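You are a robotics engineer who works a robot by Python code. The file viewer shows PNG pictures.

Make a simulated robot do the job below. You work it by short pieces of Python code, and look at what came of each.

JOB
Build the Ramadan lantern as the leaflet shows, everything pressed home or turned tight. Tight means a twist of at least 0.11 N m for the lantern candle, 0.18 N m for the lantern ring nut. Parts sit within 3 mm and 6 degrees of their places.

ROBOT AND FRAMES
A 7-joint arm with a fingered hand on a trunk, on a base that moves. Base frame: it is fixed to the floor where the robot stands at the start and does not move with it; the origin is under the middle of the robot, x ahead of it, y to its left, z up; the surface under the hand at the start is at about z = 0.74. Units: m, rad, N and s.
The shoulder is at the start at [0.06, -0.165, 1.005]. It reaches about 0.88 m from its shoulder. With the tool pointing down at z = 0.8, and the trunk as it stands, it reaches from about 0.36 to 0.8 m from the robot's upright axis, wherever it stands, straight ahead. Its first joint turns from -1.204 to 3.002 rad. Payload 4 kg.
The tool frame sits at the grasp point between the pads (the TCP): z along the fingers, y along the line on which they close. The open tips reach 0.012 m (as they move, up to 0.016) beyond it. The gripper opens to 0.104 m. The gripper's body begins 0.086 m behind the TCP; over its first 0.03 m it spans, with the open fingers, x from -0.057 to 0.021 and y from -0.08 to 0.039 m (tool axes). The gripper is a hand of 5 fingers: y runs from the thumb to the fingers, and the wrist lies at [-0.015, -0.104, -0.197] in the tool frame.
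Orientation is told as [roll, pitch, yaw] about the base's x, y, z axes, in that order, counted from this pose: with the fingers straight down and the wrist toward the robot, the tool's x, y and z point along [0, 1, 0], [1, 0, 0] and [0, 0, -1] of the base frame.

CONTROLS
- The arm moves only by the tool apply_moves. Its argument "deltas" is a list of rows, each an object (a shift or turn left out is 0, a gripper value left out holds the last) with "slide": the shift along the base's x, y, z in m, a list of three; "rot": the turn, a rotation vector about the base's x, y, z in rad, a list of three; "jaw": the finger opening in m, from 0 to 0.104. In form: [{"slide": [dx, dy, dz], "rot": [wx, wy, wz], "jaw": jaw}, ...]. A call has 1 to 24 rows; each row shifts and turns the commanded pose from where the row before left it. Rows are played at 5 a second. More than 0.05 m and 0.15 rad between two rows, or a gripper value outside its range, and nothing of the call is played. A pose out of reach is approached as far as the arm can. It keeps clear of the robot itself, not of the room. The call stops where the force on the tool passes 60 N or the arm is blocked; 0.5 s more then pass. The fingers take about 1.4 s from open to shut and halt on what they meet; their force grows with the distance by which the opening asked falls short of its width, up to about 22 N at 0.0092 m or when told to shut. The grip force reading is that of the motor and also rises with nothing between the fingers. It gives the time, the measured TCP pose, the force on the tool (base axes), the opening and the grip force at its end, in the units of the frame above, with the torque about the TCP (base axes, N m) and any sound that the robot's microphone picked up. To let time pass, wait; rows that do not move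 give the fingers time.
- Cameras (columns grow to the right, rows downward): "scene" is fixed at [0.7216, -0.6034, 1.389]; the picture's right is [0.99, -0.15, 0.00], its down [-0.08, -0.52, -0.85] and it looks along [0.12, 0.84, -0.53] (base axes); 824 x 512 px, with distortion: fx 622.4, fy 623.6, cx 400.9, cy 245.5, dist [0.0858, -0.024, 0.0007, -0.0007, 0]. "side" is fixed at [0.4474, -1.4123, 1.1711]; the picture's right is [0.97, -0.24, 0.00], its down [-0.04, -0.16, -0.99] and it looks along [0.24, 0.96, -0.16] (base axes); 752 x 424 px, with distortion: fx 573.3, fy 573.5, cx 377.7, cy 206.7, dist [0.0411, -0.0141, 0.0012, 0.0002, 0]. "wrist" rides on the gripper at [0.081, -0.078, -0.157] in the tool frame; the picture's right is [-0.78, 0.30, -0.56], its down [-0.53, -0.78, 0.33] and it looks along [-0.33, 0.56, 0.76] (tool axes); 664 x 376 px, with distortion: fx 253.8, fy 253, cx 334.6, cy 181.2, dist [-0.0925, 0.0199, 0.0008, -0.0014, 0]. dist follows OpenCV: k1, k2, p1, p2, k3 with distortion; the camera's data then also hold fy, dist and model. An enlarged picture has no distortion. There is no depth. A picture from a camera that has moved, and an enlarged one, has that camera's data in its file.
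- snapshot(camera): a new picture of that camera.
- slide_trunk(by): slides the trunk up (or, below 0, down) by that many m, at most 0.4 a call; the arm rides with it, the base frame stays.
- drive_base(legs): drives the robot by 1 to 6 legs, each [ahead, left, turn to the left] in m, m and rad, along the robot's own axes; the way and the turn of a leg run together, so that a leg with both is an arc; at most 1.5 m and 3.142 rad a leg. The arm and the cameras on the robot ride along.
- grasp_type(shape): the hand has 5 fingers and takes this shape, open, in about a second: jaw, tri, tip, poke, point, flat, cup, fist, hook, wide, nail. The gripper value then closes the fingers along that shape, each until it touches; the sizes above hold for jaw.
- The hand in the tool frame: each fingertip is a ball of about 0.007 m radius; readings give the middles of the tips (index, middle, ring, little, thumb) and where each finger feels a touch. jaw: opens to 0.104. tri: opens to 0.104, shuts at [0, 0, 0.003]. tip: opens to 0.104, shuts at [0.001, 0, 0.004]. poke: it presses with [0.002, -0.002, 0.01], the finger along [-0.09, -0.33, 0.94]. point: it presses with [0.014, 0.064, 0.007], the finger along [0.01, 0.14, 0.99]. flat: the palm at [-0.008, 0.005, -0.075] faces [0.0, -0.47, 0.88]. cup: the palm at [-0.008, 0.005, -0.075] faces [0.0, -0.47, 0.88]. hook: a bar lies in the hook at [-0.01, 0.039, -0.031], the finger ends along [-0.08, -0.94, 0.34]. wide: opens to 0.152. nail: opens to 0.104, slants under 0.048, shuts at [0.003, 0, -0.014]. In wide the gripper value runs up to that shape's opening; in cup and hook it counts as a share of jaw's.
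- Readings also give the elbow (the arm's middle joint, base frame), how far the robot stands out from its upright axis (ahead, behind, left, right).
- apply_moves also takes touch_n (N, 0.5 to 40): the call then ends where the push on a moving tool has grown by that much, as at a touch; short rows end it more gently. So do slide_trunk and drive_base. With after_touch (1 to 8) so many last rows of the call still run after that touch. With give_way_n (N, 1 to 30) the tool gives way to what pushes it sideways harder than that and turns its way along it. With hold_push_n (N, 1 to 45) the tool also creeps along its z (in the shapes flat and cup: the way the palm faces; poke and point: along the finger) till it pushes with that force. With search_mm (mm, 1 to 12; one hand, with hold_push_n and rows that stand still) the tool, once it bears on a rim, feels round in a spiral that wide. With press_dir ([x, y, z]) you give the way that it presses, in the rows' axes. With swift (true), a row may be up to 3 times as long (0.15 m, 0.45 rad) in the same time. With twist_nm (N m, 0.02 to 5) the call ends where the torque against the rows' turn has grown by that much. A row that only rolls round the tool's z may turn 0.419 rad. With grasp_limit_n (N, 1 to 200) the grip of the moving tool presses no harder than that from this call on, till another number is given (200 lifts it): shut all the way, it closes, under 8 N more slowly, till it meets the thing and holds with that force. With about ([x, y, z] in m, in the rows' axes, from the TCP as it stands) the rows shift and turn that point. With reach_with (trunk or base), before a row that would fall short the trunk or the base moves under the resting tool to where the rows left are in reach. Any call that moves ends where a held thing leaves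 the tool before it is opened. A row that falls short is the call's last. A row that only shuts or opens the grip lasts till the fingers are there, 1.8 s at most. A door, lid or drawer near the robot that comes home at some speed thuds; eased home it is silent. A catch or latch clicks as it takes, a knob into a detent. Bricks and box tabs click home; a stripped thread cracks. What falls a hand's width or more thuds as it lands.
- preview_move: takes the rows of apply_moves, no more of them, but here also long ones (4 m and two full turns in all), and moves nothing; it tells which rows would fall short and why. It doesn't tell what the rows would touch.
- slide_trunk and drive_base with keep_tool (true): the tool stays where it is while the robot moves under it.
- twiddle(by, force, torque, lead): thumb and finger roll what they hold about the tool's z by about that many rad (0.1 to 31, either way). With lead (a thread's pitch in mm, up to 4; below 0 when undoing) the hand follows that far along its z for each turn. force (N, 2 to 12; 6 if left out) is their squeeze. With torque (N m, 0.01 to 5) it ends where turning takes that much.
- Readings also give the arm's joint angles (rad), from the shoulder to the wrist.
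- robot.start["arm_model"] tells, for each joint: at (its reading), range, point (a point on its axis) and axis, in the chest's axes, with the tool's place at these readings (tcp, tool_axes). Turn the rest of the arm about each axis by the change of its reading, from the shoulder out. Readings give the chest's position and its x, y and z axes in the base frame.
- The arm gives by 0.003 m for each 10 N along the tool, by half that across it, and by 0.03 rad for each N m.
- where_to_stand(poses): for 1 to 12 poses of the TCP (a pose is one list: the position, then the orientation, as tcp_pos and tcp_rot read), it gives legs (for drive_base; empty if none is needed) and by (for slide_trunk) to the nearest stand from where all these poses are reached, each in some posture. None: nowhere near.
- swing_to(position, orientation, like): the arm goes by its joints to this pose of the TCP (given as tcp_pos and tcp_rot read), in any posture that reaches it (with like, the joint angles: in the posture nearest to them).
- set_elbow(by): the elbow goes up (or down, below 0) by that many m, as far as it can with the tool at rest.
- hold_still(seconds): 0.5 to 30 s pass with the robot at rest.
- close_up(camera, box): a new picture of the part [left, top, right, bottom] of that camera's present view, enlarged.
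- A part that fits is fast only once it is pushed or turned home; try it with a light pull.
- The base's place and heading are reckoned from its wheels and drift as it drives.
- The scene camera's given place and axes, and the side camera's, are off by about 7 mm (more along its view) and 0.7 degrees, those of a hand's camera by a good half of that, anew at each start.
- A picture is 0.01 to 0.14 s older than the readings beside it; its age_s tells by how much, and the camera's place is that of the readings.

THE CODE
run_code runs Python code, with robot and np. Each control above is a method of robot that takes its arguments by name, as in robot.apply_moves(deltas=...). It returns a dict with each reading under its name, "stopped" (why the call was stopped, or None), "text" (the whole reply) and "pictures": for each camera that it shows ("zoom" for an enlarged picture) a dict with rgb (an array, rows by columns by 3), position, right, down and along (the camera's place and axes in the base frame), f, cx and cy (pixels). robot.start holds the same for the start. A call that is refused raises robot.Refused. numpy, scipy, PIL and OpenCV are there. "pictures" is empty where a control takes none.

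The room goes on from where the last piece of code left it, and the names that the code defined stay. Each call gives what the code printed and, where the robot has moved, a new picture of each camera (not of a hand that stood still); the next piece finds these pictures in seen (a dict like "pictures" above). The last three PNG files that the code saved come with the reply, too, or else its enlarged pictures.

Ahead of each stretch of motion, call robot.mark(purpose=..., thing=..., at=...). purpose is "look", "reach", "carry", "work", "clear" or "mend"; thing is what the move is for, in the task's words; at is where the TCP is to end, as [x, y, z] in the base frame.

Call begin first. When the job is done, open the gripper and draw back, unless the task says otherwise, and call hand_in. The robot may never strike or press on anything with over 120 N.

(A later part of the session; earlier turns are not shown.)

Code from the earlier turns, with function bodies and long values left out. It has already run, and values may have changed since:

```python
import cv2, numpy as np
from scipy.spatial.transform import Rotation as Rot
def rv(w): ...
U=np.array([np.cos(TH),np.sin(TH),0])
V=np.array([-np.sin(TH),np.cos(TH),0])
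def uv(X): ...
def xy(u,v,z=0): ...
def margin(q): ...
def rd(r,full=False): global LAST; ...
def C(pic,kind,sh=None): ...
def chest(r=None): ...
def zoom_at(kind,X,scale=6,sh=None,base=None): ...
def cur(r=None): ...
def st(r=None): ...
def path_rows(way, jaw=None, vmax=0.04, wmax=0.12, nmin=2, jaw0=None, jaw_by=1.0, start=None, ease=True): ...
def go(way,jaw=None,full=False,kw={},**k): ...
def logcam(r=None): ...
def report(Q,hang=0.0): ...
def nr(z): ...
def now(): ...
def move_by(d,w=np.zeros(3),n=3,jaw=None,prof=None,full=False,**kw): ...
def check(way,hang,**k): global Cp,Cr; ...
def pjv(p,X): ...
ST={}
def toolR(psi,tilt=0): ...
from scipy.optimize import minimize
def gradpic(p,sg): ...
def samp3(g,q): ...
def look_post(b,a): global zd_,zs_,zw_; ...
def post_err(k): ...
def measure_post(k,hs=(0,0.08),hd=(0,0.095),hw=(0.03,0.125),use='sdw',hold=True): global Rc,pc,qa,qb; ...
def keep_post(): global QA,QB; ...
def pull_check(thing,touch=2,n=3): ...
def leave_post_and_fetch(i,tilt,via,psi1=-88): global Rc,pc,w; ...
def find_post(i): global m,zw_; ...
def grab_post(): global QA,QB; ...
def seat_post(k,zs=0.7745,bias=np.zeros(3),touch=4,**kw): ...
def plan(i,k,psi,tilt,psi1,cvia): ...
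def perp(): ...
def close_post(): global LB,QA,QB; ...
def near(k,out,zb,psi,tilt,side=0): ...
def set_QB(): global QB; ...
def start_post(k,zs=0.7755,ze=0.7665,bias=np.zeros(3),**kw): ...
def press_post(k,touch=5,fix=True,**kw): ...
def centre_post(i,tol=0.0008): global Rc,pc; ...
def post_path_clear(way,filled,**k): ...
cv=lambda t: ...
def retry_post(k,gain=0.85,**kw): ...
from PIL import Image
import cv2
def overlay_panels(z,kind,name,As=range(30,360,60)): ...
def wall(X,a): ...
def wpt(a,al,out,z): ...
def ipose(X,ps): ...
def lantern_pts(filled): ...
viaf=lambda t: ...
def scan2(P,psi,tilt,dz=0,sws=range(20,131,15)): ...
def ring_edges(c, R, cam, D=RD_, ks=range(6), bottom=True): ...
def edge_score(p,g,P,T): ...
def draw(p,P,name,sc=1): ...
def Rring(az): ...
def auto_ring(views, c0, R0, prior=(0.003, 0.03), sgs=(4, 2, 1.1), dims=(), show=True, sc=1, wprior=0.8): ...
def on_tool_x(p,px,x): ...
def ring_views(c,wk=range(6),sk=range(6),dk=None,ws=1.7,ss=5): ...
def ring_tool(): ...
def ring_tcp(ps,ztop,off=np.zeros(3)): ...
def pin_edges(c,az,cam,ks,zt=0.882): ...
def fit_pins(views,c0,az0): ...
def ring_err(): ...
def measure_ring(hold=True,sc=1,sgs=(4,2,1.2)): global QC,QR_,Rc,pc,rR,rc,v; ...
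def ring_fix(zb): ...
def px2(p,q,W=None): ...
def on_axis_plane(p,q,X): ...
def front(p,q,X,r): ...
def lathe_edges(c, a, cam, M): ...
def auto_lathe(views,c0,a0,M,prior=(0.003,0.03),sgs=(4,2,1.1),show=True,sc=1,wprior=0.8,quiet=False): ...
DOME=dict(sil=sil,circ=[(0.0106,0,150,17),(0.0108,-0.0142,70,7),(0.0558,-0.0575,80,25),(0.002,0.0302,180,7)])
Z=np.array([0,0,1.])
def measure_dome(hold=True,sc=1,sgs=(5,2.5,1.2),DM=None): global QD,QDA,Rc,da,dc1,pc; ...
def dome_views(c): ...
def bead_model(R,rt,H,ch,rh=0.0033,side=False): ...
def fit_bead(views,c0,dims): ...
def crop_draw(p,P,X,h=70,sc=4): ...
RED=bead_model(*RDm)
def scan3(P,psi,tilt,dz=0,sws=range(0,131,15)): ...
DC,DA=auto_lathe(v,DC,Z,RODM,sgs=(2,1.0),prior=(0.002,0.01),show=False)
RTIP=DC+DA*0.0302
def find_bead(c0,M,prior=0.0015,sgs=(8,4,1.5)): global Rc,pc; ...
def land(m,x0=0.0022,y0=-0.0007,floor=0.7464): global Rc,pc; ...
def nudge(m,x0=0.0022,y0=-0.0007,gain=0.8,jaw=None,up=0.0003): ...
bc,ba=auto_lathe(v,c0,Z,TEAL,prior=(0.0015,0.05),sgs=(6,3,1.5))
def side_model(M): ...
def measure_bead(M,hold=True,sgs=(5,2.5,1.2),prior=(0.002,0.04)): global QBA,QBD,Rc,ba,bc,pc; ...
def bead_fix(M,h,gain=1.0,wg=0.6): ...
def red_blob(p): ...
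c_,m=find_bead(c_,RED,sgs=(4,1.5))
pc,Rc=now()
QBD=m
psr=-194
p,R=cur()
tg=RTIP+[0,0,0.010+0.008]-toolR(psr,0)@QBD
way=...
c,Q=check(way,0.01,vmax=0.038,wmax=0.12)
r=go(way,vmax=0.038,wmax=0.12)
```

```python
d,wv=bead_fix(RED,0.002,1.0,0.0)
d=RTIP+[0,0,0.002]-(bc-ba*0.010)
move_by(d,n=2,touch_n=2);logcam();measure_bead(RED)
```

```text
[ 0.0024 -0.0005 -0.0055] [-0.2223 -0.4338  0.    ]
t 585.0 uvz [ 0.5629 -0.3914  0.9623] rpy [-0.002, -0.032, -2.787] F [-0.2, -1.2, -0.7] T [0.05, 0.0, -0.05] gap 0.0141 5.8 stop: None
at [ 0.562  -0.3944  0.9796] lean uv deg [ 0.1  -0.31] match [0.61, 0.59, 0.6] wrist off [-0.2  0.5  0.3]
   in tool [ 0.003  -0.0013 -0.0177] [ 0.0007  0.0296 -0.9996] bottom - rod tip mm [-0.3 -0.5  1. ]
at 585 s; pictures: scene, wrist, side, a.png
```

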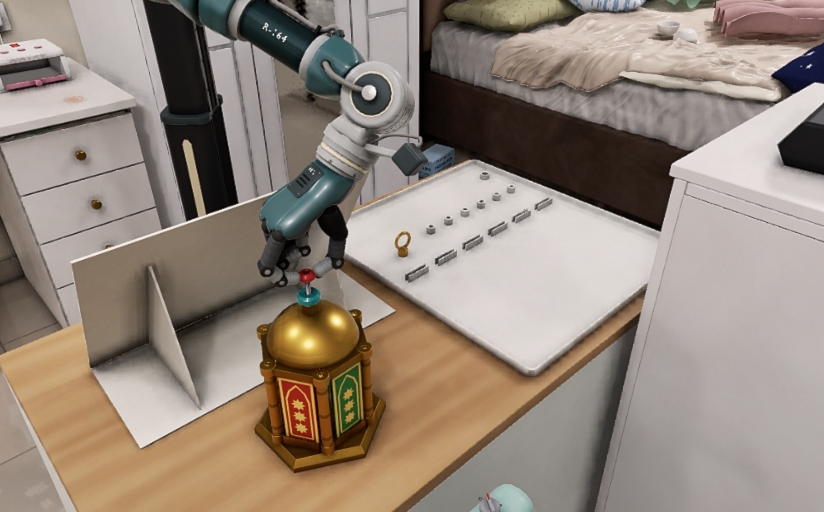

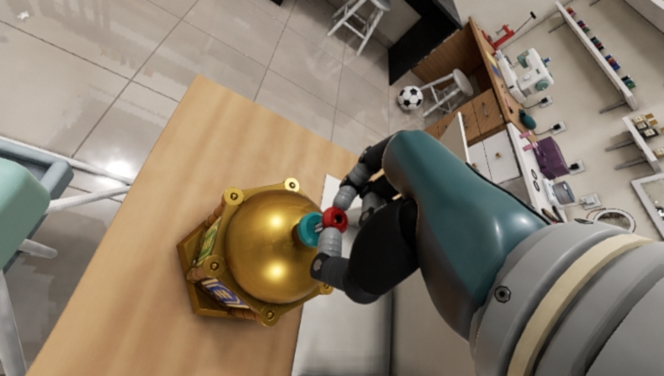

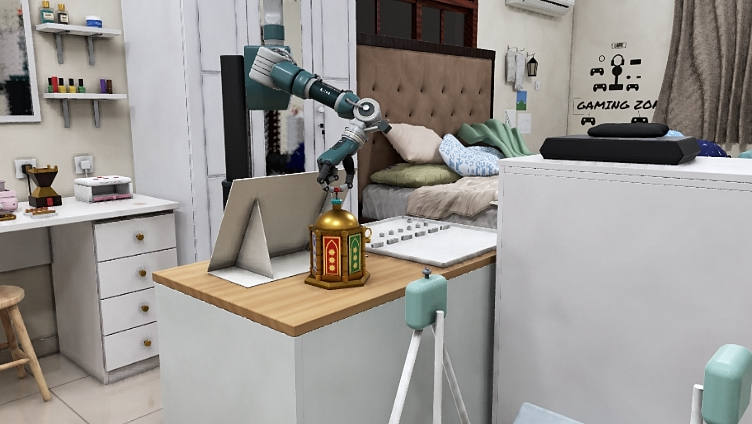

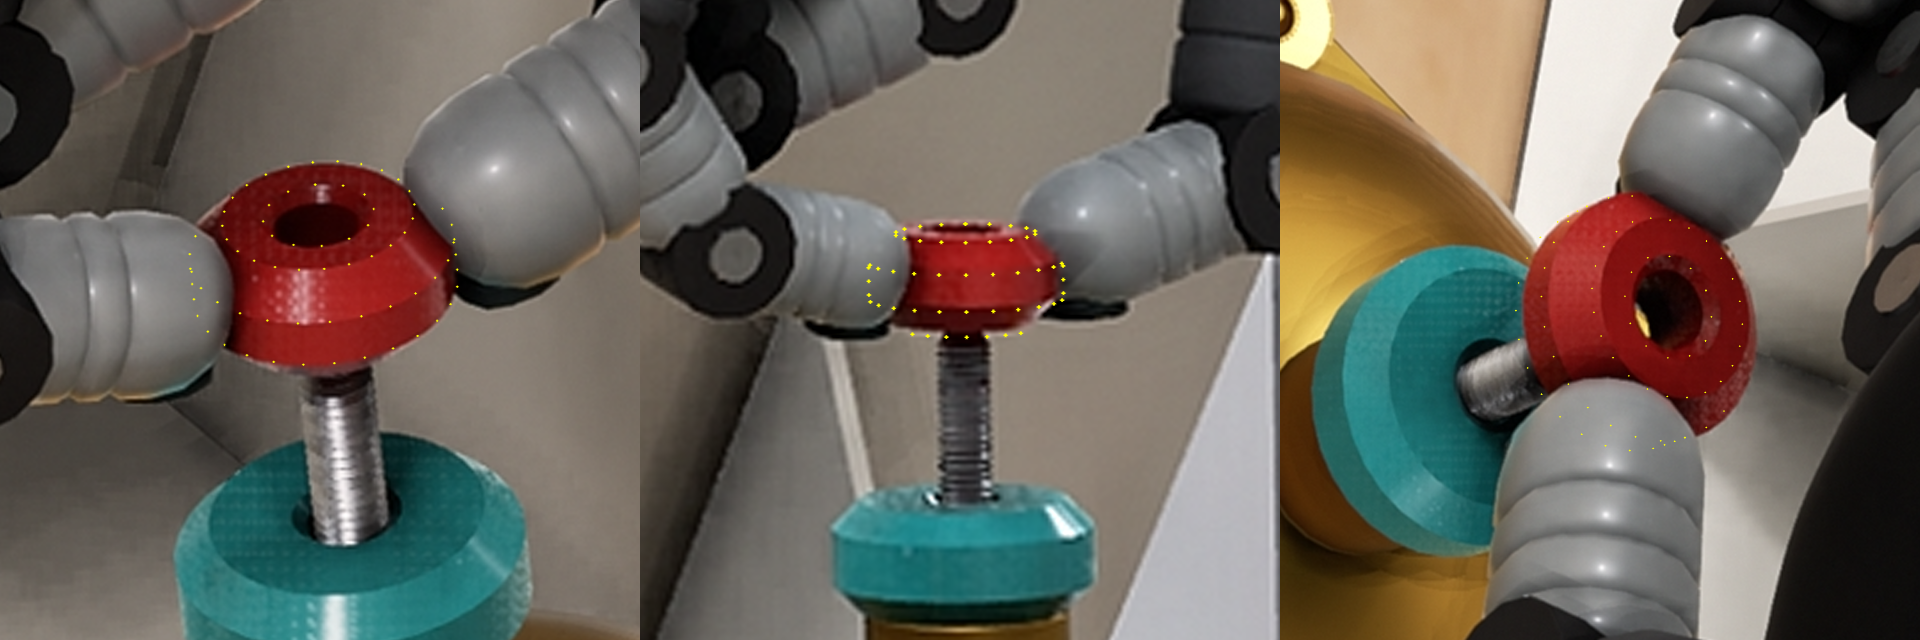

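```python
rows=[{'slide':[0,0,-0.002]}]*3+[{'slide':[0,0,-0.0033]}]*3+[{'slide':[0,0,-0.0018]}]*5
r=rd(robot.apply_moves(deltas=rows,touch_n=3));print([l for l in r['text'].split('\n') if 'heard' in l],r.get('touch'));logcam();measure_bead(RED)
NS=C(zoom_at('scene',xy(0.9125,-0.185,0.77),6),'scene');ND=C(zoom_at('side',xy(0.9125,-0.185,0.77),6),'side');NW=C(ST['nut'],'wrist')
X=xy(0.9125,-0.185,0.772);E0=np.zeros((1,3))+X
Image.fromarray(np.hstack([cv2.resize(crop_draw(NS,E0,X,110,4),(880,880)),cv2.resize(crop_draw(ND,E0,X,70,6),(880,880))])).save('b.png')
print(pjv(NS,E0),pjv(ND,E0))
```

```text
t 587.4 uvz [ 0.5634 -0.3902  0.9441] rpy [-0.002, -0.032, -2.787] F [1.5, -0.1, 0.3] T [-0.02, 0.01, -0.01] gap 0.0134 5.7 stop: stopped in row 10: the force on the tool changed by as much as was asked; the commanded pose now lies on the row's line, as far along as the tool got
[] [[0.0026, 0.0106, -0.011], None, None, None, [-0.0002, -0.0106, -0.0109]]
at [ 0.5614 -0.3939  0.9612] lean uv deg [-0.53 -0.37] match [0.62, 0.64, 0.59] wrist off [-0.3  1.   0.6]
   in tool [ 0.0026  0.0001 -0.0157] [ 0.0056  0.0404 -0.9992] bottom - rod tip mm [ -0.7  -0.1 -17.4]
[[416.4401 251.4227]] [[378.5659 211.6582]]
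at 587 s; pictures: scene, wrist, side, a.png, b.png
```

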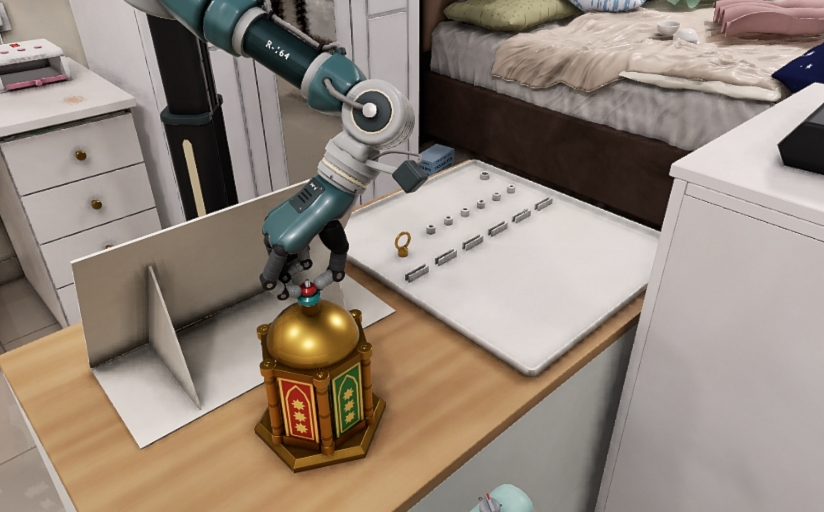

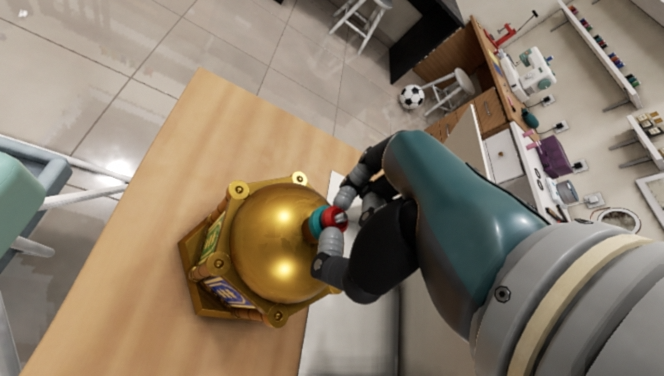

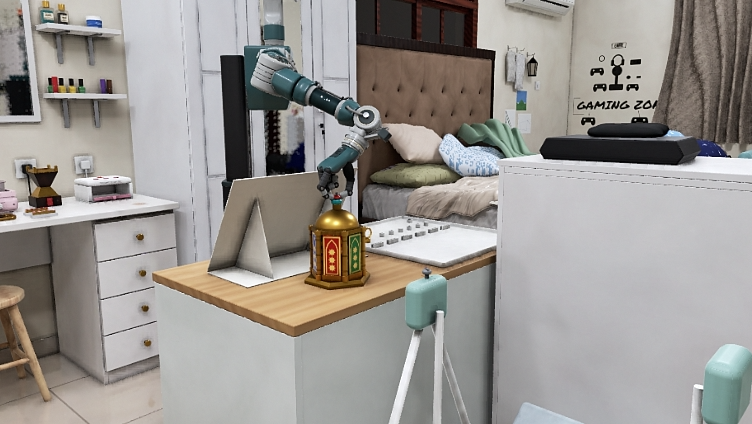

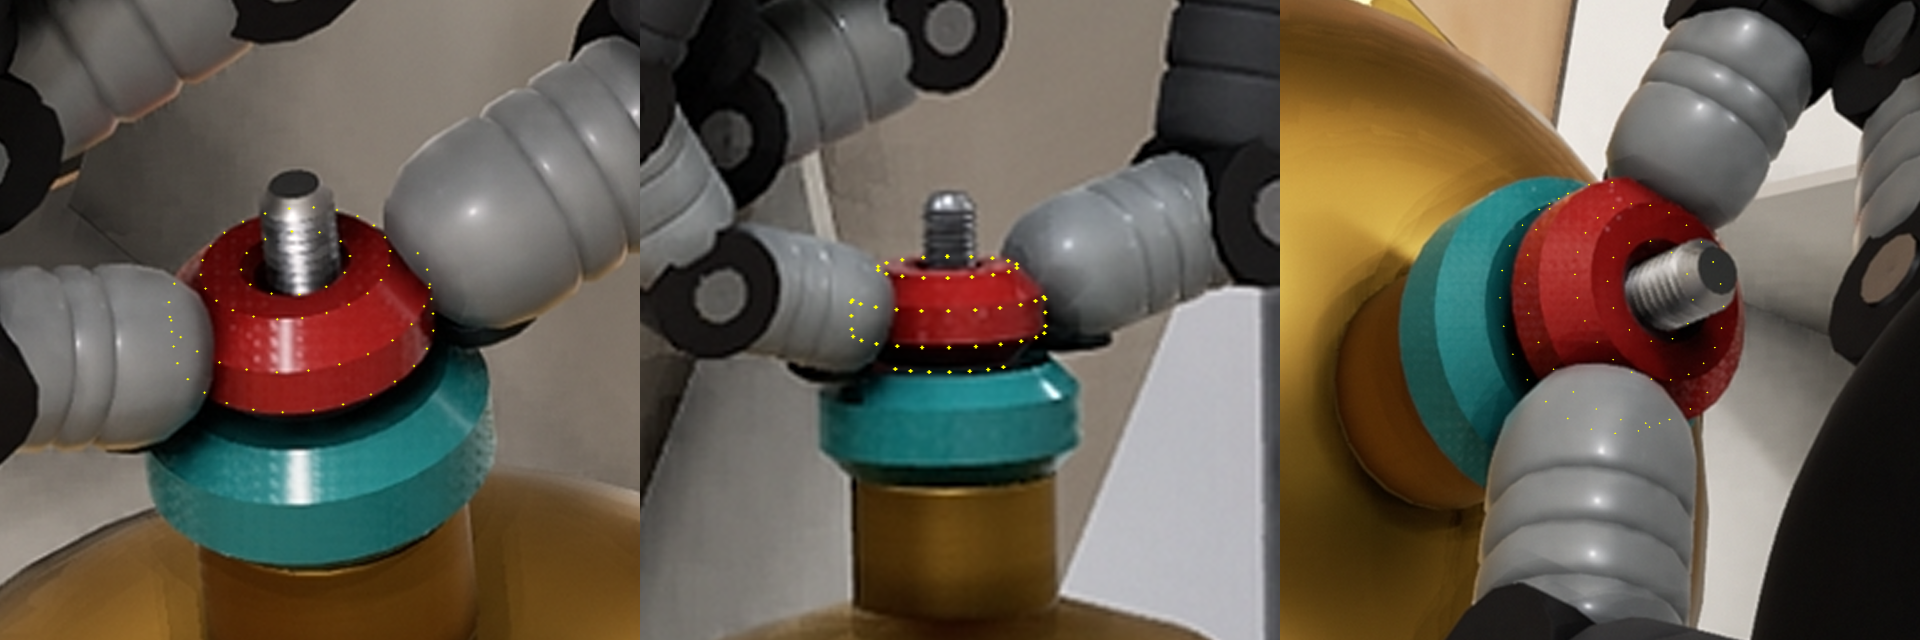

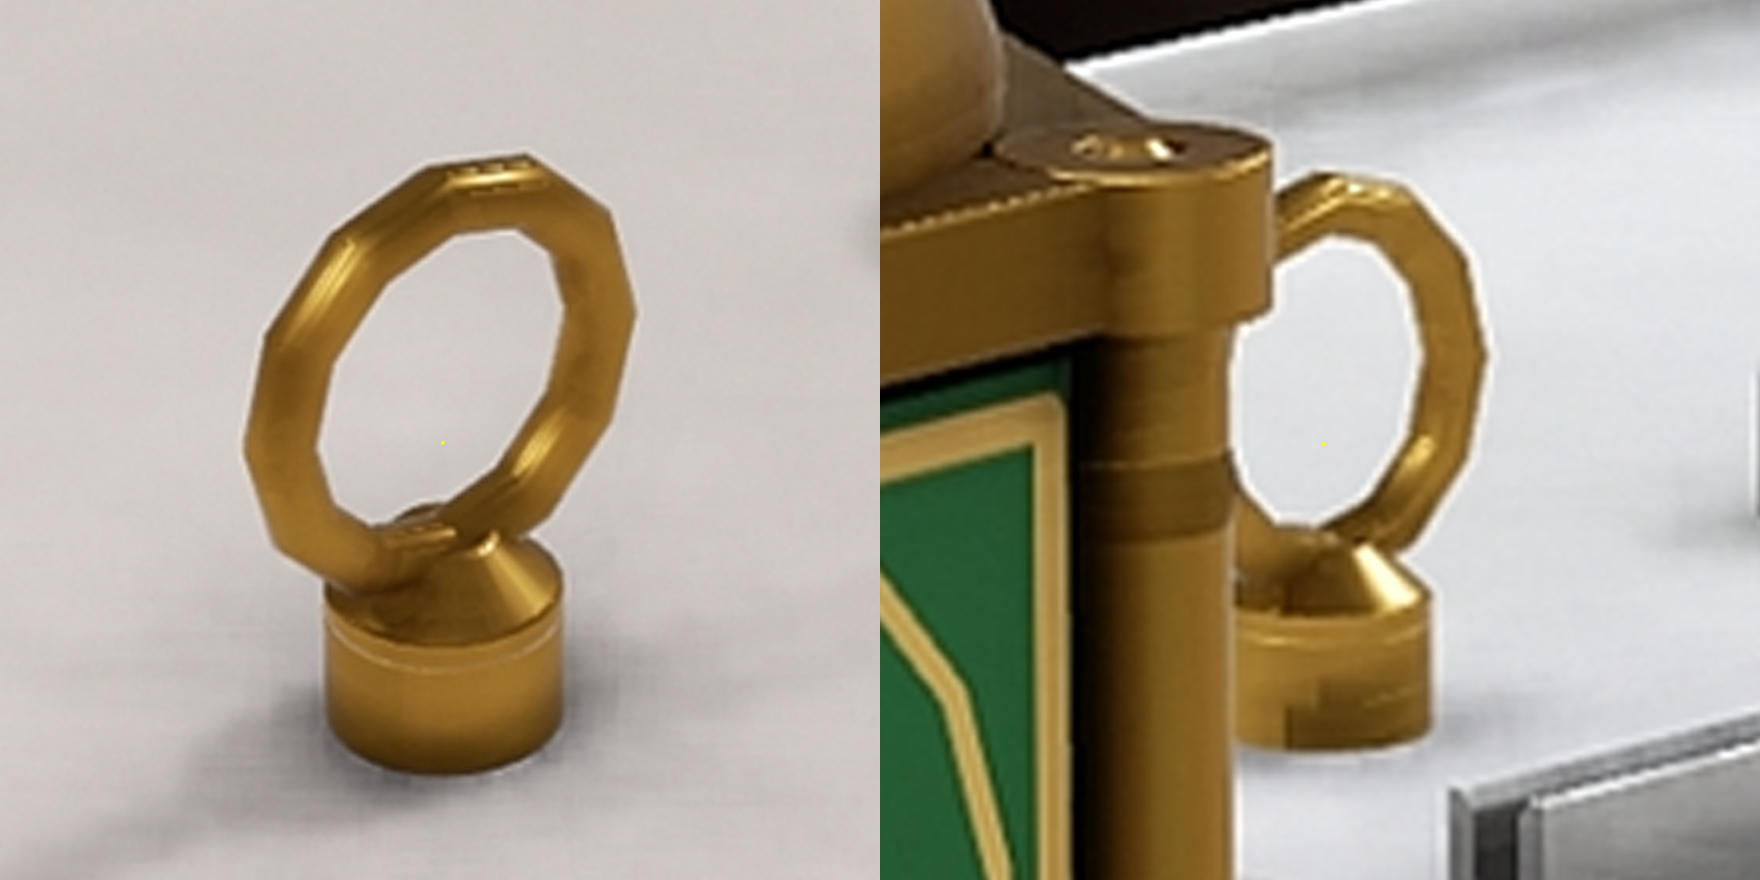

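```python
import types
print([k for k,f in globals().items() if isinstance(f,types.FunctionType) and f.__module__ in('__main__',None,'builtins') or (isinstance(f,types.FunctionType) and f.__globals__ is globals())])
ND_=dict(rb=0.0088,hb=0.0114,R=0.015,t=0.0026,zc=0.031)
def nut_edges(b,R,cam,D=ND_,ring=True,barrel=True):
    # b: centre of the underside; R: x in the ring's plane, z up
    P=[];T=[];a=R[:,2]
    if barrel:
        p,t=lathe_edges(b,a,cam,dict(sil=[(D['rb'],z,1,0) for z in np.linspace(0.001,D['hb']-0.001,6)],circ=[(D['rb'],0,80,13),(D['rb'],D['hb'],85,13)]));P+=list(p);T+=list(t)
    if ring:
        V_=[b+a*D['zc']+(R[:,0]*np.cos(t)+a*np.sin(t))*D['R'] for t in np.radians(np.arange(0,390,30))]
        for i in range(12):
            if i in(8,9): continue
            t=V_[i+1]-V_[i];t/=np.linalg.norm(t);n=np.cross(t,cam-V_[i]);n/=np.linalg.norm(n)
            for f in(0.25,0.5,0.75):
                for sg in(-1,1): P.append(V_[i]+(V_[i+1]-V_[i])*f+n*sg*D['t']);T.append(t)
    return np.array(P),np.array(T)
def auto_nut(views,b0,R0,prior=(0.003,0.03,0.2),sgs=(4,2,1.1),dims=(),wprior=1.0,hs=(110,70,185)):
    x=np.zeros(9+len(dims))
    def pose(x):
        D=dict(ND_);D.update({k:ND_[k]+x[9+i]*1e-3 for i,k in enumerate(dims)});R=rv(np.r_[x[3:5]*0.03,0])@R0@rv(np.array([0,0,x[5]*0.06]));return b0+x[:3]*1e-3+(R0-R)[:,2]*0.015,R,D
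    for sg in sgs:
        G=[gradpic(v[0],sg) for v in views]
        def f(x,each=False):
            b,R,D=pose(x);out=[]
            for v,g in zip(views,G):
                e=edge_score(v[0],g,*nut_edges(b+(x[6:9]*1e-3 if v[1] else 0),R,v[0]['position'],D));out.append(round(float(e.mean()),2) if each else e.sum())
            if each: return out
            return -sum(out)+0.5*np.sum((x[:3]*1e-3/prior[0])**2)+0.5*np.sum((x[3:5]*0.03/prior[1])**2)+0.5*(x[5]*0.06/prior[2])**2+0.5*np.sum((x[6:9]/wprior)**2)+0.5*np.sum(x[9:]**2)
        x=minimize(f,x,method='L-BFGS-B',options=dict(eps=0.03,maxiter=40)).x
    b,R,D=pose(x);print('nut underside',uv(b),'az %.1f'%np.degrees(np.arctan2(R[:,0]@V,R[:,0]@U)),'lean uv',np.degrees(uv(R[:,2])[:2]).round(1),'match',f(x,True),'wrist off',uv(x[6:9]).round(1))
    Image.fromarray(np.hstack([cv2.resize(crop_draw(v[0],nut_edges(b+(x[6:9]*1e-3 if v[1] else 0),R,v[0]['position'],D)[0],b+R[:,2]*0.02,h,max(2,int(320/h))),(640,640)) for v,h in zip(views,hs)])).save('a.png')
    return b,R,D
nb,nR,D=auto_nut([(NS,0),(ND,0),(NW,1)],xy(0.9127,-0.1847,0.7462),Rring(0),prior=(0.003,0.005,0.3),dims=('rb','hb','R','t','zc'),sgs=(5,2.5,1.2));print(D)
```

```text
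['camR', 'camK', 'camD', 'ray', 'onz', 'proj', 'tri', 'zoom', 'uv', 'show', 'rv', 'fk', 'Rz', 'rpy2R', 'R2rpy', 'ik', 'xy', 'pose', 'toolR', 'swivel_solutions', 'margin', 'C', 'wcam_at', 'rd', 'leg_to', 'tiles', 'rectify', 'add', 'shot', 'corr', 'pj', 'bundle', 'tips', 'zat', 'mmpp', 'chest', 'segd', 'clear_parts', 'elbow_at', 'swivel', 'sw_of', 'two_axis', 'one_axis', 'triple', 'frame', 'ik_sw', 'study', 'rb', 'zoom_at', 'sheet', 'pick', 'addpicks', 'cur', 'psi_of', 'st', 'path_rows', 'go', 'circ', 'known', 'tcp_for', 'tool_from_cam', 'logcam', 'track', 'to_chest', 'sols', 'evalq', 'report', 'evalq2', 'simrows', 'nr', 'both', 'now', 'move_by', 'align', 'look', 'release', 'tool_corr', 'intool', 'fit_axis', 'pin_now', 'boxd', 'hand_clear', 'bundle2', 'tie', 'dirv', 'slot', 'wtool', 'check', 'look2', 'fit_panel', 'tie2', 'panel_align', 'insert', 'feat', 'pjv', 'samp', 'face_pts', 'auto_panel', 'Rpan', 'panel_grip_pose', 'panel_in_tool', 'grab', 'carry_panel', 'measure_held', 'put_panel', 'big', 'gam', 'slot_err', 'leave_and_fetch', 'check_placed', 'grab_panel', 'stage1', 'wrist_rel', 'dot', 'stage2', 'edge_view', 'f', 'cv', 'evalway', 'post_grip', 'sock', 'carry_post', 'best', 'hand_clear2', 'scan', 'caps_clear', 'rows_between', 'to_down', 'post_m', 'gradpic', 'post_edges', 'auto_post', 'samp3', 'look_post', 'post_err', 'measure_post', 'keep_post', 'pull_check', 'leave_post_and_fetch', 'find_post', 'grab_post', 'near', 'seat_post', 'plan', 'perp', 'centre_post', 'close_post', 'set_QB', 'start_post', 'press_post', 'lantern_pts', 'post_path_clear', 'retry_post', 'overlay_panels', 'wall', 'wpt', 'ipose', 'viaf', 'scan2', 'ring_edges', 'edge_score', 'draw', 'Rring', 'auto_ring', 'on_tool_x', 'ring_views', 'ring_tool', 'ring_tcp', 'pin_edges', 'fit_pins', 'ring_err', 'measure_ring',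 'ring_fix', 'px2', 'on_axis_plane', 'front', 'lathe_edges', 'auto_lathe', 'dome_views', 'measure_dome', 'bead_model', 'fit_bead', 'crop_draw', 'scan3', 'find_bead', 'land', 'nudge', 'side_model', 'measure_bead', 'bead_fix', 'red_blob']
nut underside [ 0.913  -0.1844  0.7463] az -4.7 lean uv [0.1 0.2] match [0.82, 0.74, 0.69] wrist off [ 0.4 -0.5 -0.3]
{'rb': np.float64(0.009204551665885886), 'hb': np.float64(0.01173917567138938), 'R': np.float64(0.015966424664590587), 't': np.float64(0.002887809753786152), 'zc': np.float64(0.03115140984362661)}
at 587 s; pictures: a.png
```

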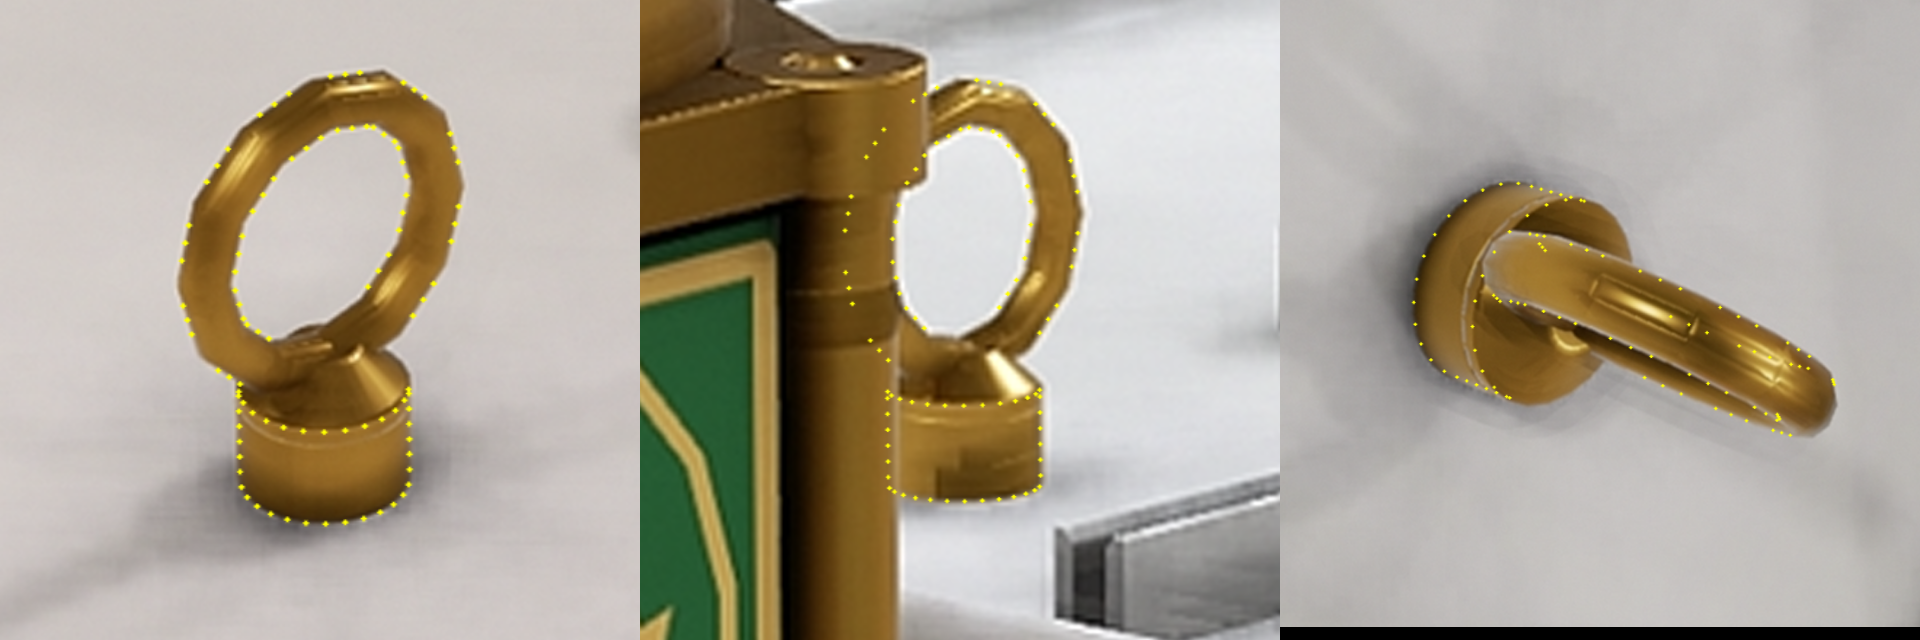

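```python
ND_.update({k:float(v) for k,v in D.items()});ROLL=-3;Cp0,Cr=chest();Cp=Cp0.copy()
for dz in(0,0.05,0.09):
    print('dz',dz)
    for ps_ in(-30,-45,-60,-90,-135,-180,-210,-225,-240): print('  rod',ps_,scan3(np.r_[RTIP[:2],0.978],ps_,0,dz,sws=range(15,106,15)))
for dz in(0,0.05): print('nut',dz,scan3(np.r_[nb[:2],0.76],-94.7,0,dz))
```

```text
dz 0
  rod -30 d0.620 15:100c(0.09) 15:100c(0.22) 60:100c(0.12) 75:100c(0.06) 75:100c(0.20) 90:100c(0.29) 90:100c(0.22) 105:100c(0.49) 105:100c(0.27)
  rod -45 d0.591 15:98c(0.36) 60:98c(0.17) 75:98c(0.37) 90:98c(0.13) 90:98c(0.36) 105:98c(0.35) 105:98c(0.39)
  rod -60 d0.563 15:99c(0.54) 30:99c(0.11) 60:98c(0.33) 75:98c(0.45) 90:99c(0.05) 90:98c(0.42) 105:99c(0.28) 105:98c(0.40)
  rod -90 d0.515 15:99h(0.46) 15:99h(0.60) 30:99h(0.42) 45:99h(0.64) 45:99h(0.64) 60:99h(0.59) 75:99h(0.49) 90:99h(0.42) 105:99h(0.25) 105:99h(0.33)
  rod -135 d0.498 15:100h(0.23) 15:100h(0.54) 30:100h(0.65) 45:100h(0.72) 60:100h(0.72) 75:100h(0.44) 90:100h(0.12) 90:100h(0.28) 105:100h(0.39) 105:100h(0.23)
  rod -180 d0.554 15:124h(0.33) 30:124h(0.48) 45:124h(0.67) 60:124h(0.61) 75:125h(0.38) 90:125h(0.34) 105:125h(0.24)
  rod -210 d0.611 60:148h(0.39) 75:148h(0.27) 90:148h(0.17) 105:144f(0.08)
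  rod -225 d0.639 45:160h(0.24) 60:160h(0.29) 75:160h(0.20) 90:160h(0.13) 105:154f(0.06)
  rod -240 d0.664 
dz 0.05
  rod -30 d0.635 60:100c(0.11) 75:100c(0.39) 90:100c(0.56) 105:100c(0.66) 105:100c(0.07)
  rod -45 d0.606 15:98c(0.37) 60:98c(0.05) 75:98c(0.14) 75:98c(0.08) 90:98c(0.33) 90:98c(0.15) 105:98c(0.49) 105:98c(0.23)
  rod -60 d0.579 15:99c(0.59) 30:99c(0.17) 60:98c(0.22) 75:98c(0.20) 90:99c(0.22) 90:98c(0.23) 105:99c(0.40) 105:98c(0.30)
  rod -90 d0.532 15:99h(0.30) 15:99h(0.73) 30:99h(0.17) 30:99h(0.30) 45:99h(0.55) 45:99h(0.55) 60:99h(0.33) 60:99h(0.33) 75:99h(0.25) 90:99h(0.15) 90:99h(0.25) 105:99h(0.36) 105:99h(0.29)
  rod -135 d0.515 15:100h(0.10) 15:100h(0.54) 30:100h(0.76) 45:100h(0.83) 60:100h(0.36) 75:100h(0.12) 90:100h(0.29) 90:100h(0.07) 105:100h(0.49) 105:100h(0.09)
  rod -180 d0.570 15:124h(0.07) 30:124h(0.12) 45:125h(0.04) 60:124h(0.66) 75:125h(0.53) 90:125h(0.42) 105:125h(0.34)
  rod -210 d0.625 45:148h(0.35) 60:148h(0.45) 75:148h(0.35) 90:148h(0.27) 105:148h(0.19)
  rod -225 d0.653 30:160h(0.22) 45:160h(0.40) 60:160h(0.35) 75:160h(0.29) 90:160h(0.24) 105:160h(0.20)
  rod -240 d0.678 
dz 0.09
  rod -30 d0.649 15:100c(0.22) 60:100c(0.09) 75:100c(0.37) 90:100c(0.48) 105:100c(0.48)
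  rod -45 d0.621 15:98c(0.03) 30:98c(0.04) 60:98c(0.10) 75:98c(0.39) 90:98c(0.50) 105:98c(0.62) 105:98c(0.10)
  rod -60 d0.594 15:98c(0.11) 15:99c(0.60) 30:98c(0.12) 60:99c(0.03) 75:99c(0.21) 90:99c(0.36) 90:98c(0.08) 105:99c(0.51) 105:98c(0.18)
  rod -90 d0.549 15:99h(0.15) 15:99h(0.15) 15:99h(0.25) 15:99h(0.81) 30:99h(0.04) 30:99h(0.45) 45:99h(0.19) 45:99h(0.19) 60:99h(0.06) 60:99h(0.06) 75:99h(0.08) 75:99h(0.06) 90:99h(0.27) 90:99h(0.11) 105:99h(0.44) 105:99h(0.19)
  rod -135 d0.532 15:100h(0.27) 30:100h(0.03) 30:100h(0.66) 45:100h(0.59) 75:100h(0.25) 90:100h(0.43) 105:100h(0.58)
  rod -180 d0.585 45:124h(0.34) 60:124h(0.71) 75:125h(0.59) 90:125h(0.50) 105:125h(0.42)
  rod -210 d0.640 30:148h(0.20) 45:148h(0.59) 60:148h(0.51) 75:148h(0.43) 90:148h(0.36) 105:148h(0.30)
  rod -225 d0.666 
  rod -240 d0.691 
nut 0 d0.436 45:72h(0.18) 60:72h(0.53) 75:72h(0.69) 90:72h(0.69) 105:72h(0.69) 120:72h(0.69)
nut 0.05 d0.479 45:72h(0.27) 60:72h(0.50) 75:72h(0.71) 90:72h(0.82) 105:72h(0.86) 120:72h(0.87)
at 587 s; pictures: none, as the robot has not moved
```

```python
REDC=bc.copy();p,R=cur();robot.mark(purpose='clear',thing='red bead',at=(p+[0,0,0.035]).tolist())
ROLL=-3;psn=-94.7;TG=np.array([0.0,-0.001,0.0033]);gn=nb+[0,0,0.0097]-toolR(psn,0)@TG;hov=gn+[0,0,0.062]
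way=[(p+[0,0,0.016],-194,0),(p+[0,0,0.036]+U*0.006,-192,0),(xy(0.70,-0.39,0.972),-168,0),(xy(0.88,-0.345,0.90),-130,0),(xy(0.922,-0.25,0.845),-106,0),(hov,psn,0)]
c,Q=check(way,0.01,vmax=0.042,wmax=0.13);report(Q[::2]);assert c>0.03 and min(margin(q) for q in Q)>0.08
rows,poses=path_rows(way,vmax=0.042,wmax=0.13)
rd(robot.apply_moves(deltas=[{'jaw':0.036}]))
robot.mark(purpose='reach',thing='ring nut',at=gn.tolist())
r=rd(robot.apply_moves(deltas=rows));st();logcam()
r=rd(robot.grasp_type(shape='tri'))
v=[(C(zoom_at('scene',DC+[0,0,0.012],6),'scene'),0),(C(zoom_at('side',DC+[0,0,0.012],6),'side'),0)]
STK=dict(sil=[(0.003,z,1,0) for z in np.linspace(0.024,0.028,4)]+DOME['sil'][8:13],circ=[(0.002,0.0302,180,9),(0.0108,-0.0142,70,9)])
Image.fromarray(np.hstack([cv2.resize(crop_draw(p_,lathe_edges(DC,DA,p_['position'],STK)[0],DC+[0,0,0.012],h,4),(800,800)) for (p_,_),h in zip(v,(130,80))])).save('b.png')
```

```text
rows 16 min clear 0.057 at row 15 min margin 0.29 err 0.0000 max dq 0.12 end sw 89 [ 0.09  1.11 -0.94  2.02  0.01 -1.38  2.  ]
[ 0.564 -0.39   0.965] low 0.965 psi  166 lean  2 sw  73 el [ 0.59 -0.12  1.28] tool 0.080 [ 0.05  1.48 -0.46  1.13  1.12 -1.59  2.29]
[ 0.628 -0.392  0.978] low 0.978 psi  179 lean  2 sw  75 el [ 0.59 -0.12  1.29] tool 0.077 [ 0.07  1.49 -0.45  1.35  1.03 -1.62  2.28]
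[ 0.708 -0.389  0.971] low 0.971 psi -167 lean  2 sw  86 el [ 0.6  -0.12  1.25] tool 0.070 [ 0.19  1.38 -0.46  1.51  0.83 -1.7   2.2 ]
[ 0.785 -0.383  0.95 ] low 0.950 psi -152 lean  3 sw  95 el [ 0.63 -0.13  1.21] tool 0.059 [ 0.31  1.23 -0.54  1.59  0.64 -1.72  2.1 ]
[ 0.855 -0.366  0.918] low 0.918 psi -138 lean  3 sw  99 el [ 0.65 -0.13  1.18] tool 0.055 [ 0.36  1.11 -0.64  1.64  0.48 -1.67  2.  ]
[ 0.894 -0.322  0.886] low 0.886 psi -123 lean  3 sw  98 el [ 0.65 -0.12  1.17] tool 0.051 [ 0.3   1.09 -0.72  1.76  0.37 -1.57  1.97]
[ 0.918 -0.263  0.852] low 0.852 psi -109 lean  3 sw  95 el [ 0.64 -0.11  1.16] tool 0.057 [ 0.22  1.08 -0.83  1.88  0.22 -1.48  1.97]
[ 0.917 -0.198  0.826] low 0.826 psi  -97 lean  3 sw  90 el [ 0.63 -0.1   1.16] tool 0.049 [ 0.11  1.1  -0.92  2.    0.05 -1.4   1.99]
t 588.9 uvz [ 0.5621 -0.3906  0.944 ] rpy [-0.002, -0.032, -2.787] F [-0.4, -0.8, 0.8] T [-0.01, 0.0, -0.03] gap 0.0367 0.1 stop: None
t 592.7 uvz [ 0.9125 -0.1874  0.8188] rpy [0.002, -0.053, -1.053] F [0.5, -1.0, -0.4] T [0.0, -0.02, 0.0] gap 0.0366 0.0 stop: None
   psi -94.5 sw 88 q [ 0.066  1.115 -0.93   2.025  0.005 -1.372  2.005] elbow [ 0.6209 -0.0894  1.1622] chest z 1.3235 leaflet hand 0.085
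t 593.6 uvz [ 0.9125 -0.1872  0.8193] rpy [0.002, -0.053, -1.053] F [-0.6, -0.1, -0.3] T [0.0, -0.01, -0.01] gap 0.0963 0.1 stop: None
at 594 s; pictures: scene, wrist, side, b.png
```

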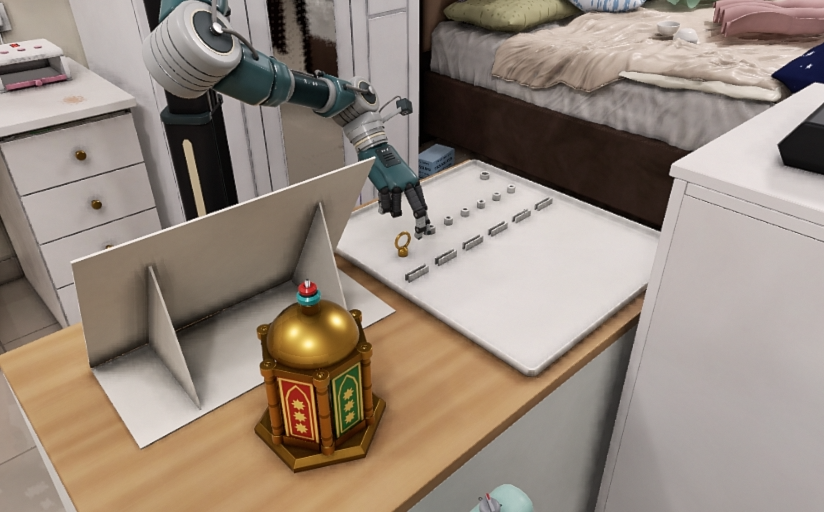

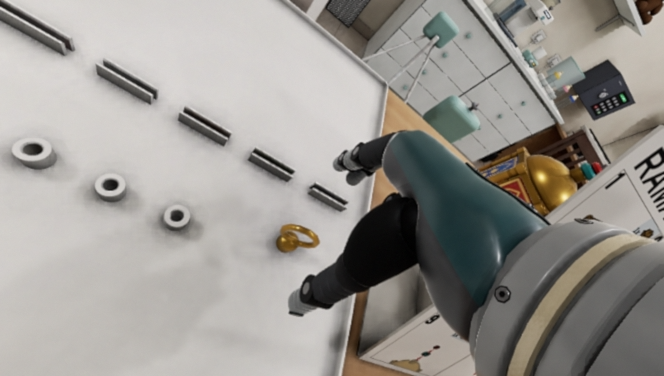

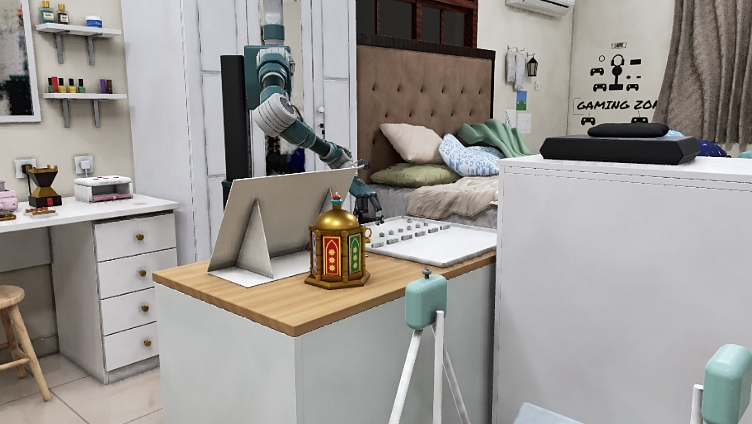

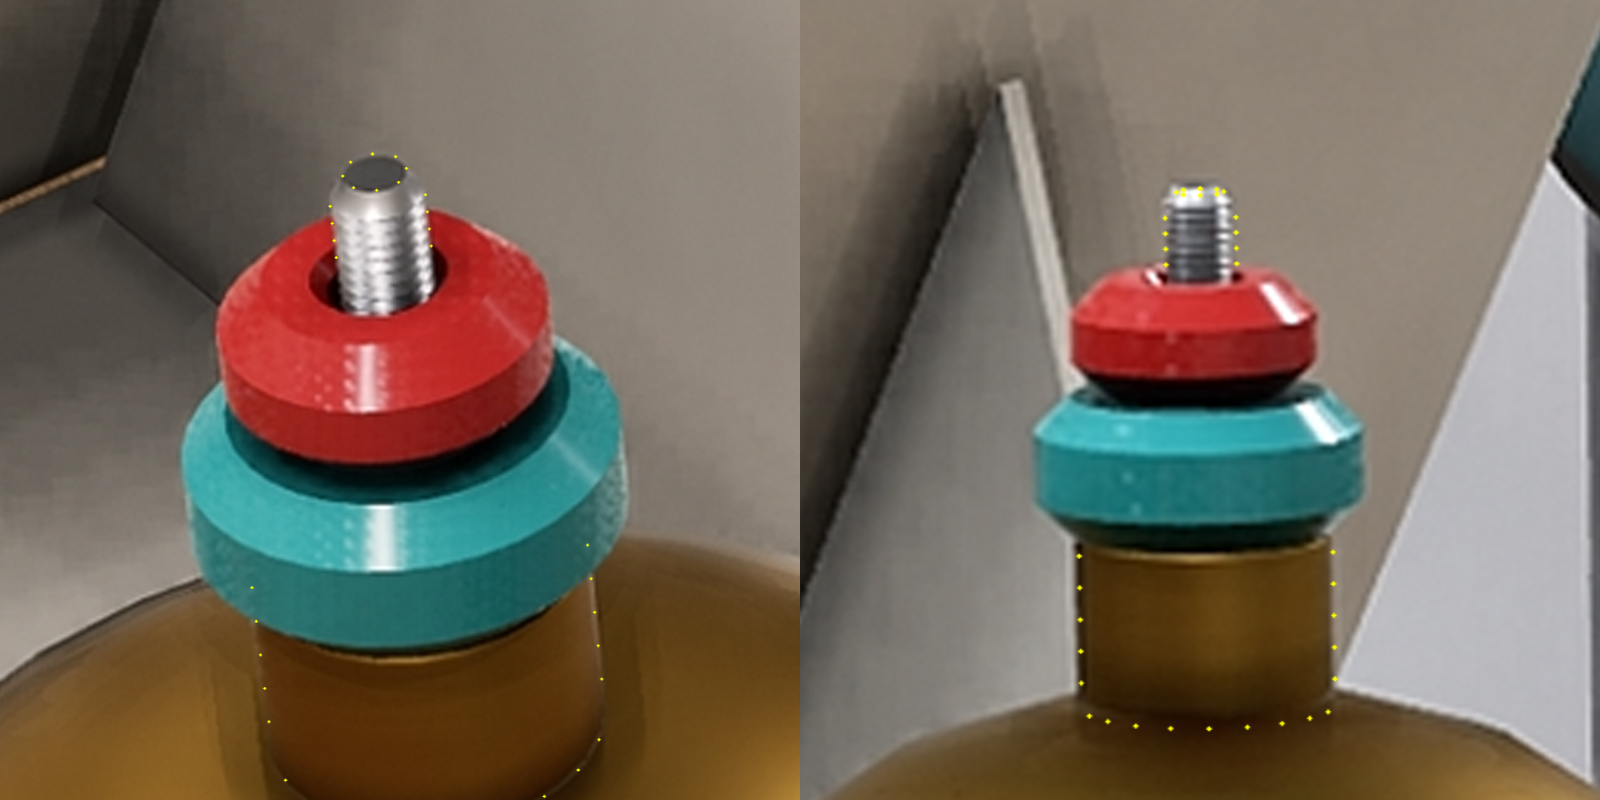

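```python
pc,Rc=now();Rg=toolR(psn,0);d=gn+[0,0,0.007]-pc;wv=Rot.from_matrix(Rg@Rc.T).as_rotvec();print(uv(d),np.degrees(wv));dxy=d*[1,1,0]
rows=[{'slide':(dxy*a+[0,0,d[2]*b]).tolist(),'rot':(wv*a).tolist(),'jaw':0.034} for a,b in((0.3,0.08),(0.4,0.16),(0.3,0.22),(0,0.24),(0,0.2),(0,0.1))]
r=rd(robot.apply_moves(deltas=rows));logcam();print(r['fingertips'],r.get('touch'))
def find_nut(b0,R0):
    global pc,Rc
    pc,Rc=now();W_=C(zoom_at('wrist',b0+[0,0,0.022],4),'wrist')
    b,R,_=auto_nut([(W_,0)],b0,R0,prior=(0.0015,0.003,0.03),sgs=(7,3.5,1.5),hs=(185,));X=b+R[:,2]*0.0097;m=Rc.T@(X-pc)
    print('grip point in tool',m,'by pose',Rc.T@(b0+Z*0.0097-pc),'yaw %.1f'%np.degrees(np.arcsin((Rc.T@R)[1,0])));return b,R,m
nb1,nR1,m=find_nut(nb,nR)
Image.fromarray(zoom_at('scene',nb+[0,0,0.025],6)['rgb']).save('b.png')
```

```text
[ 0.0027  0.0014 -0.0548] [-0.0291 -0.0395  0.0121]
t 595.9 uvz [ 0.9146 -0.1867  0.766 ] rpy [0.002, -0.053, -1.053] F [0.2, 0.2, 0.1] T [0.01, -0.02, 0.0] gap 0.0343 0.1 stop: None
[[0.0092, 0.024, 0.0041], [-0.009, 0.0236, 0.0035], [-0.0254, -0.0069, -0.0548], [-0.0366, -0.0077, -0.0621], [-0.0002, -0.0249, 0.003]] None
nut underside [ 0.9135 -0.1851  0.7466] az -5.2 lean uv [0.1 0.2] match [0.63] wrist off [-0. -0. -0.]
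grip point in tool [-0.0011 -0.0019  0.0101] by pose [-0.0017 -0.0025  0.0104] yaw 0.6
at 596 s; pictures: scene, wrist, side, a.png, b.png
```

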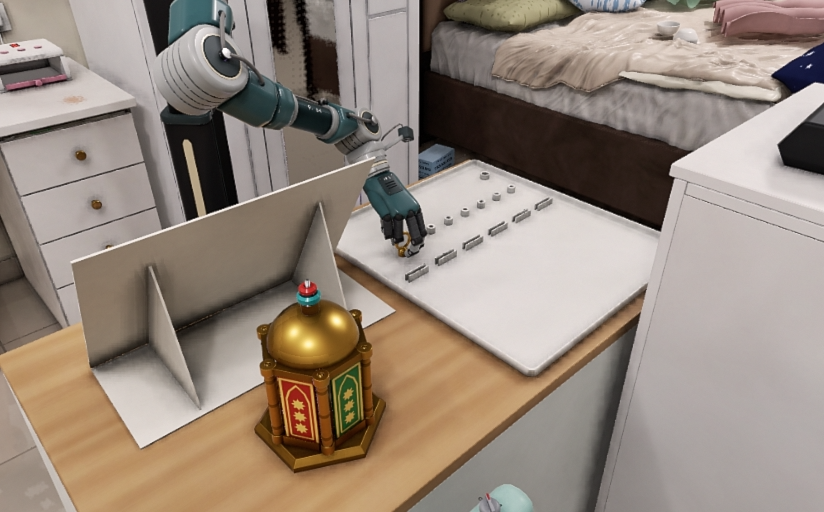

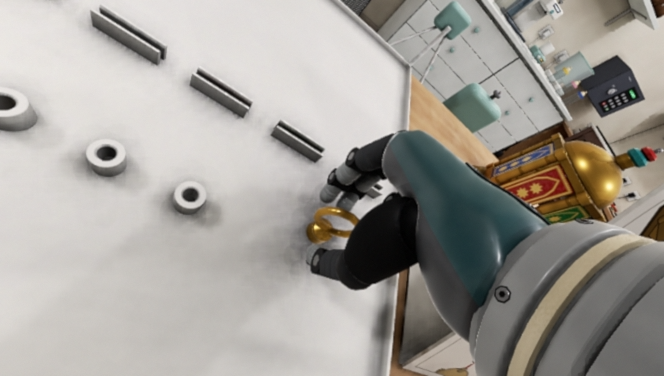

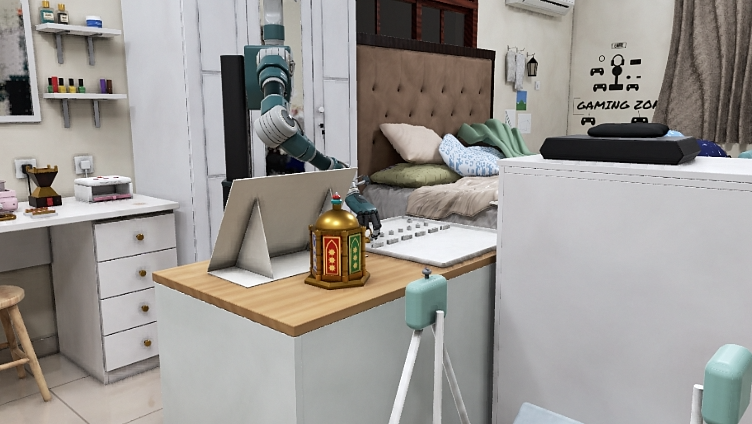

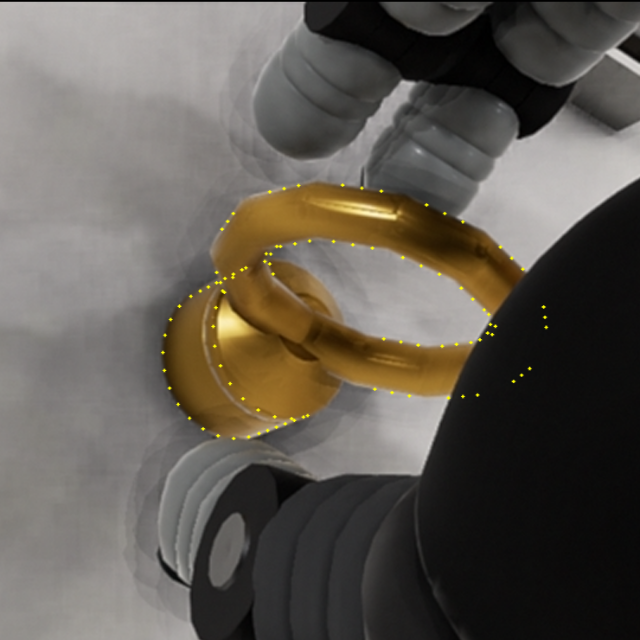

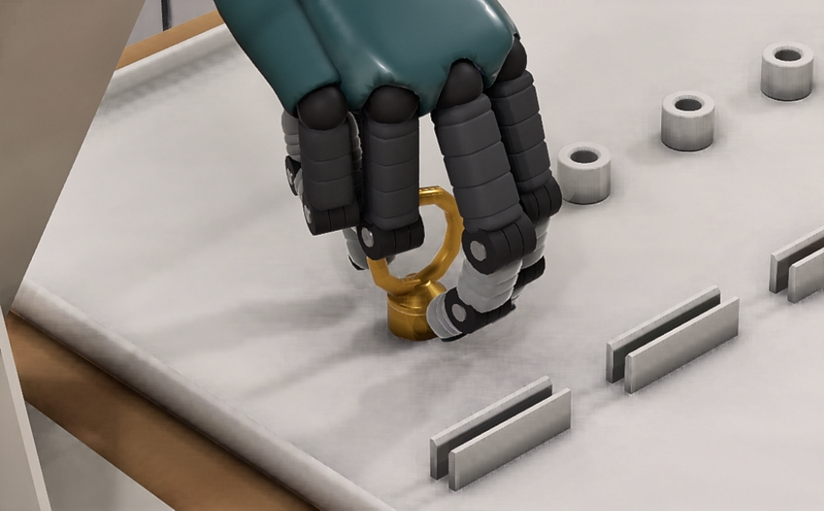

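```python
d=Rc@np.array([m[0]-0.0,m[1]+0.0008,0])*0.7;d[2]=0
rows=[{'slide':(d+[0,0,-0.002]).tolist(),'jaw':0.027}]+[{'slide':[0,0,-0.0013]}]*8
r=rd(robot.apply_moves(deltas=rows,touch_n=2));logcam();print(r['fingertips'],r.get('touch'))
nb1,nR1,m=find_nut(nb1,nR1)
```

```text
t 598.2 uvz [ 0.9135 -0.184   0.7577] rpy [0.002, -0.053, -1.053] F [-0.7, 0.5, 0.2] T [0.0, 0.0, 0.01] gap 0.0285 0.0 stop: stopped in row 9: the force on the tool changed by as much as was asked; the commanded pose now lies on the row's line, as far along as the tool got
[[0.0083, 0.0208, 0.0043], [-0.009, 0.0217, 0.0043], [-0.0254, -0.0069, -0.0548], [-0.0366, -0.0077, -0.0621], [0.0001, -0.0212, 0.0035]] None
nut underside [ 0.9124 -0.1853  0.7469] az -4.5 lean uv [0.1 0.1] match [0.6] wrist off [-0. -0. -0.]
grip point in tool [-0.0006  0.0007  0.003 ] by pose [0.0004 0.0005 0.0033] yaw -0.1
at 598 s; pictures: scene, wrist, side, a.png
```

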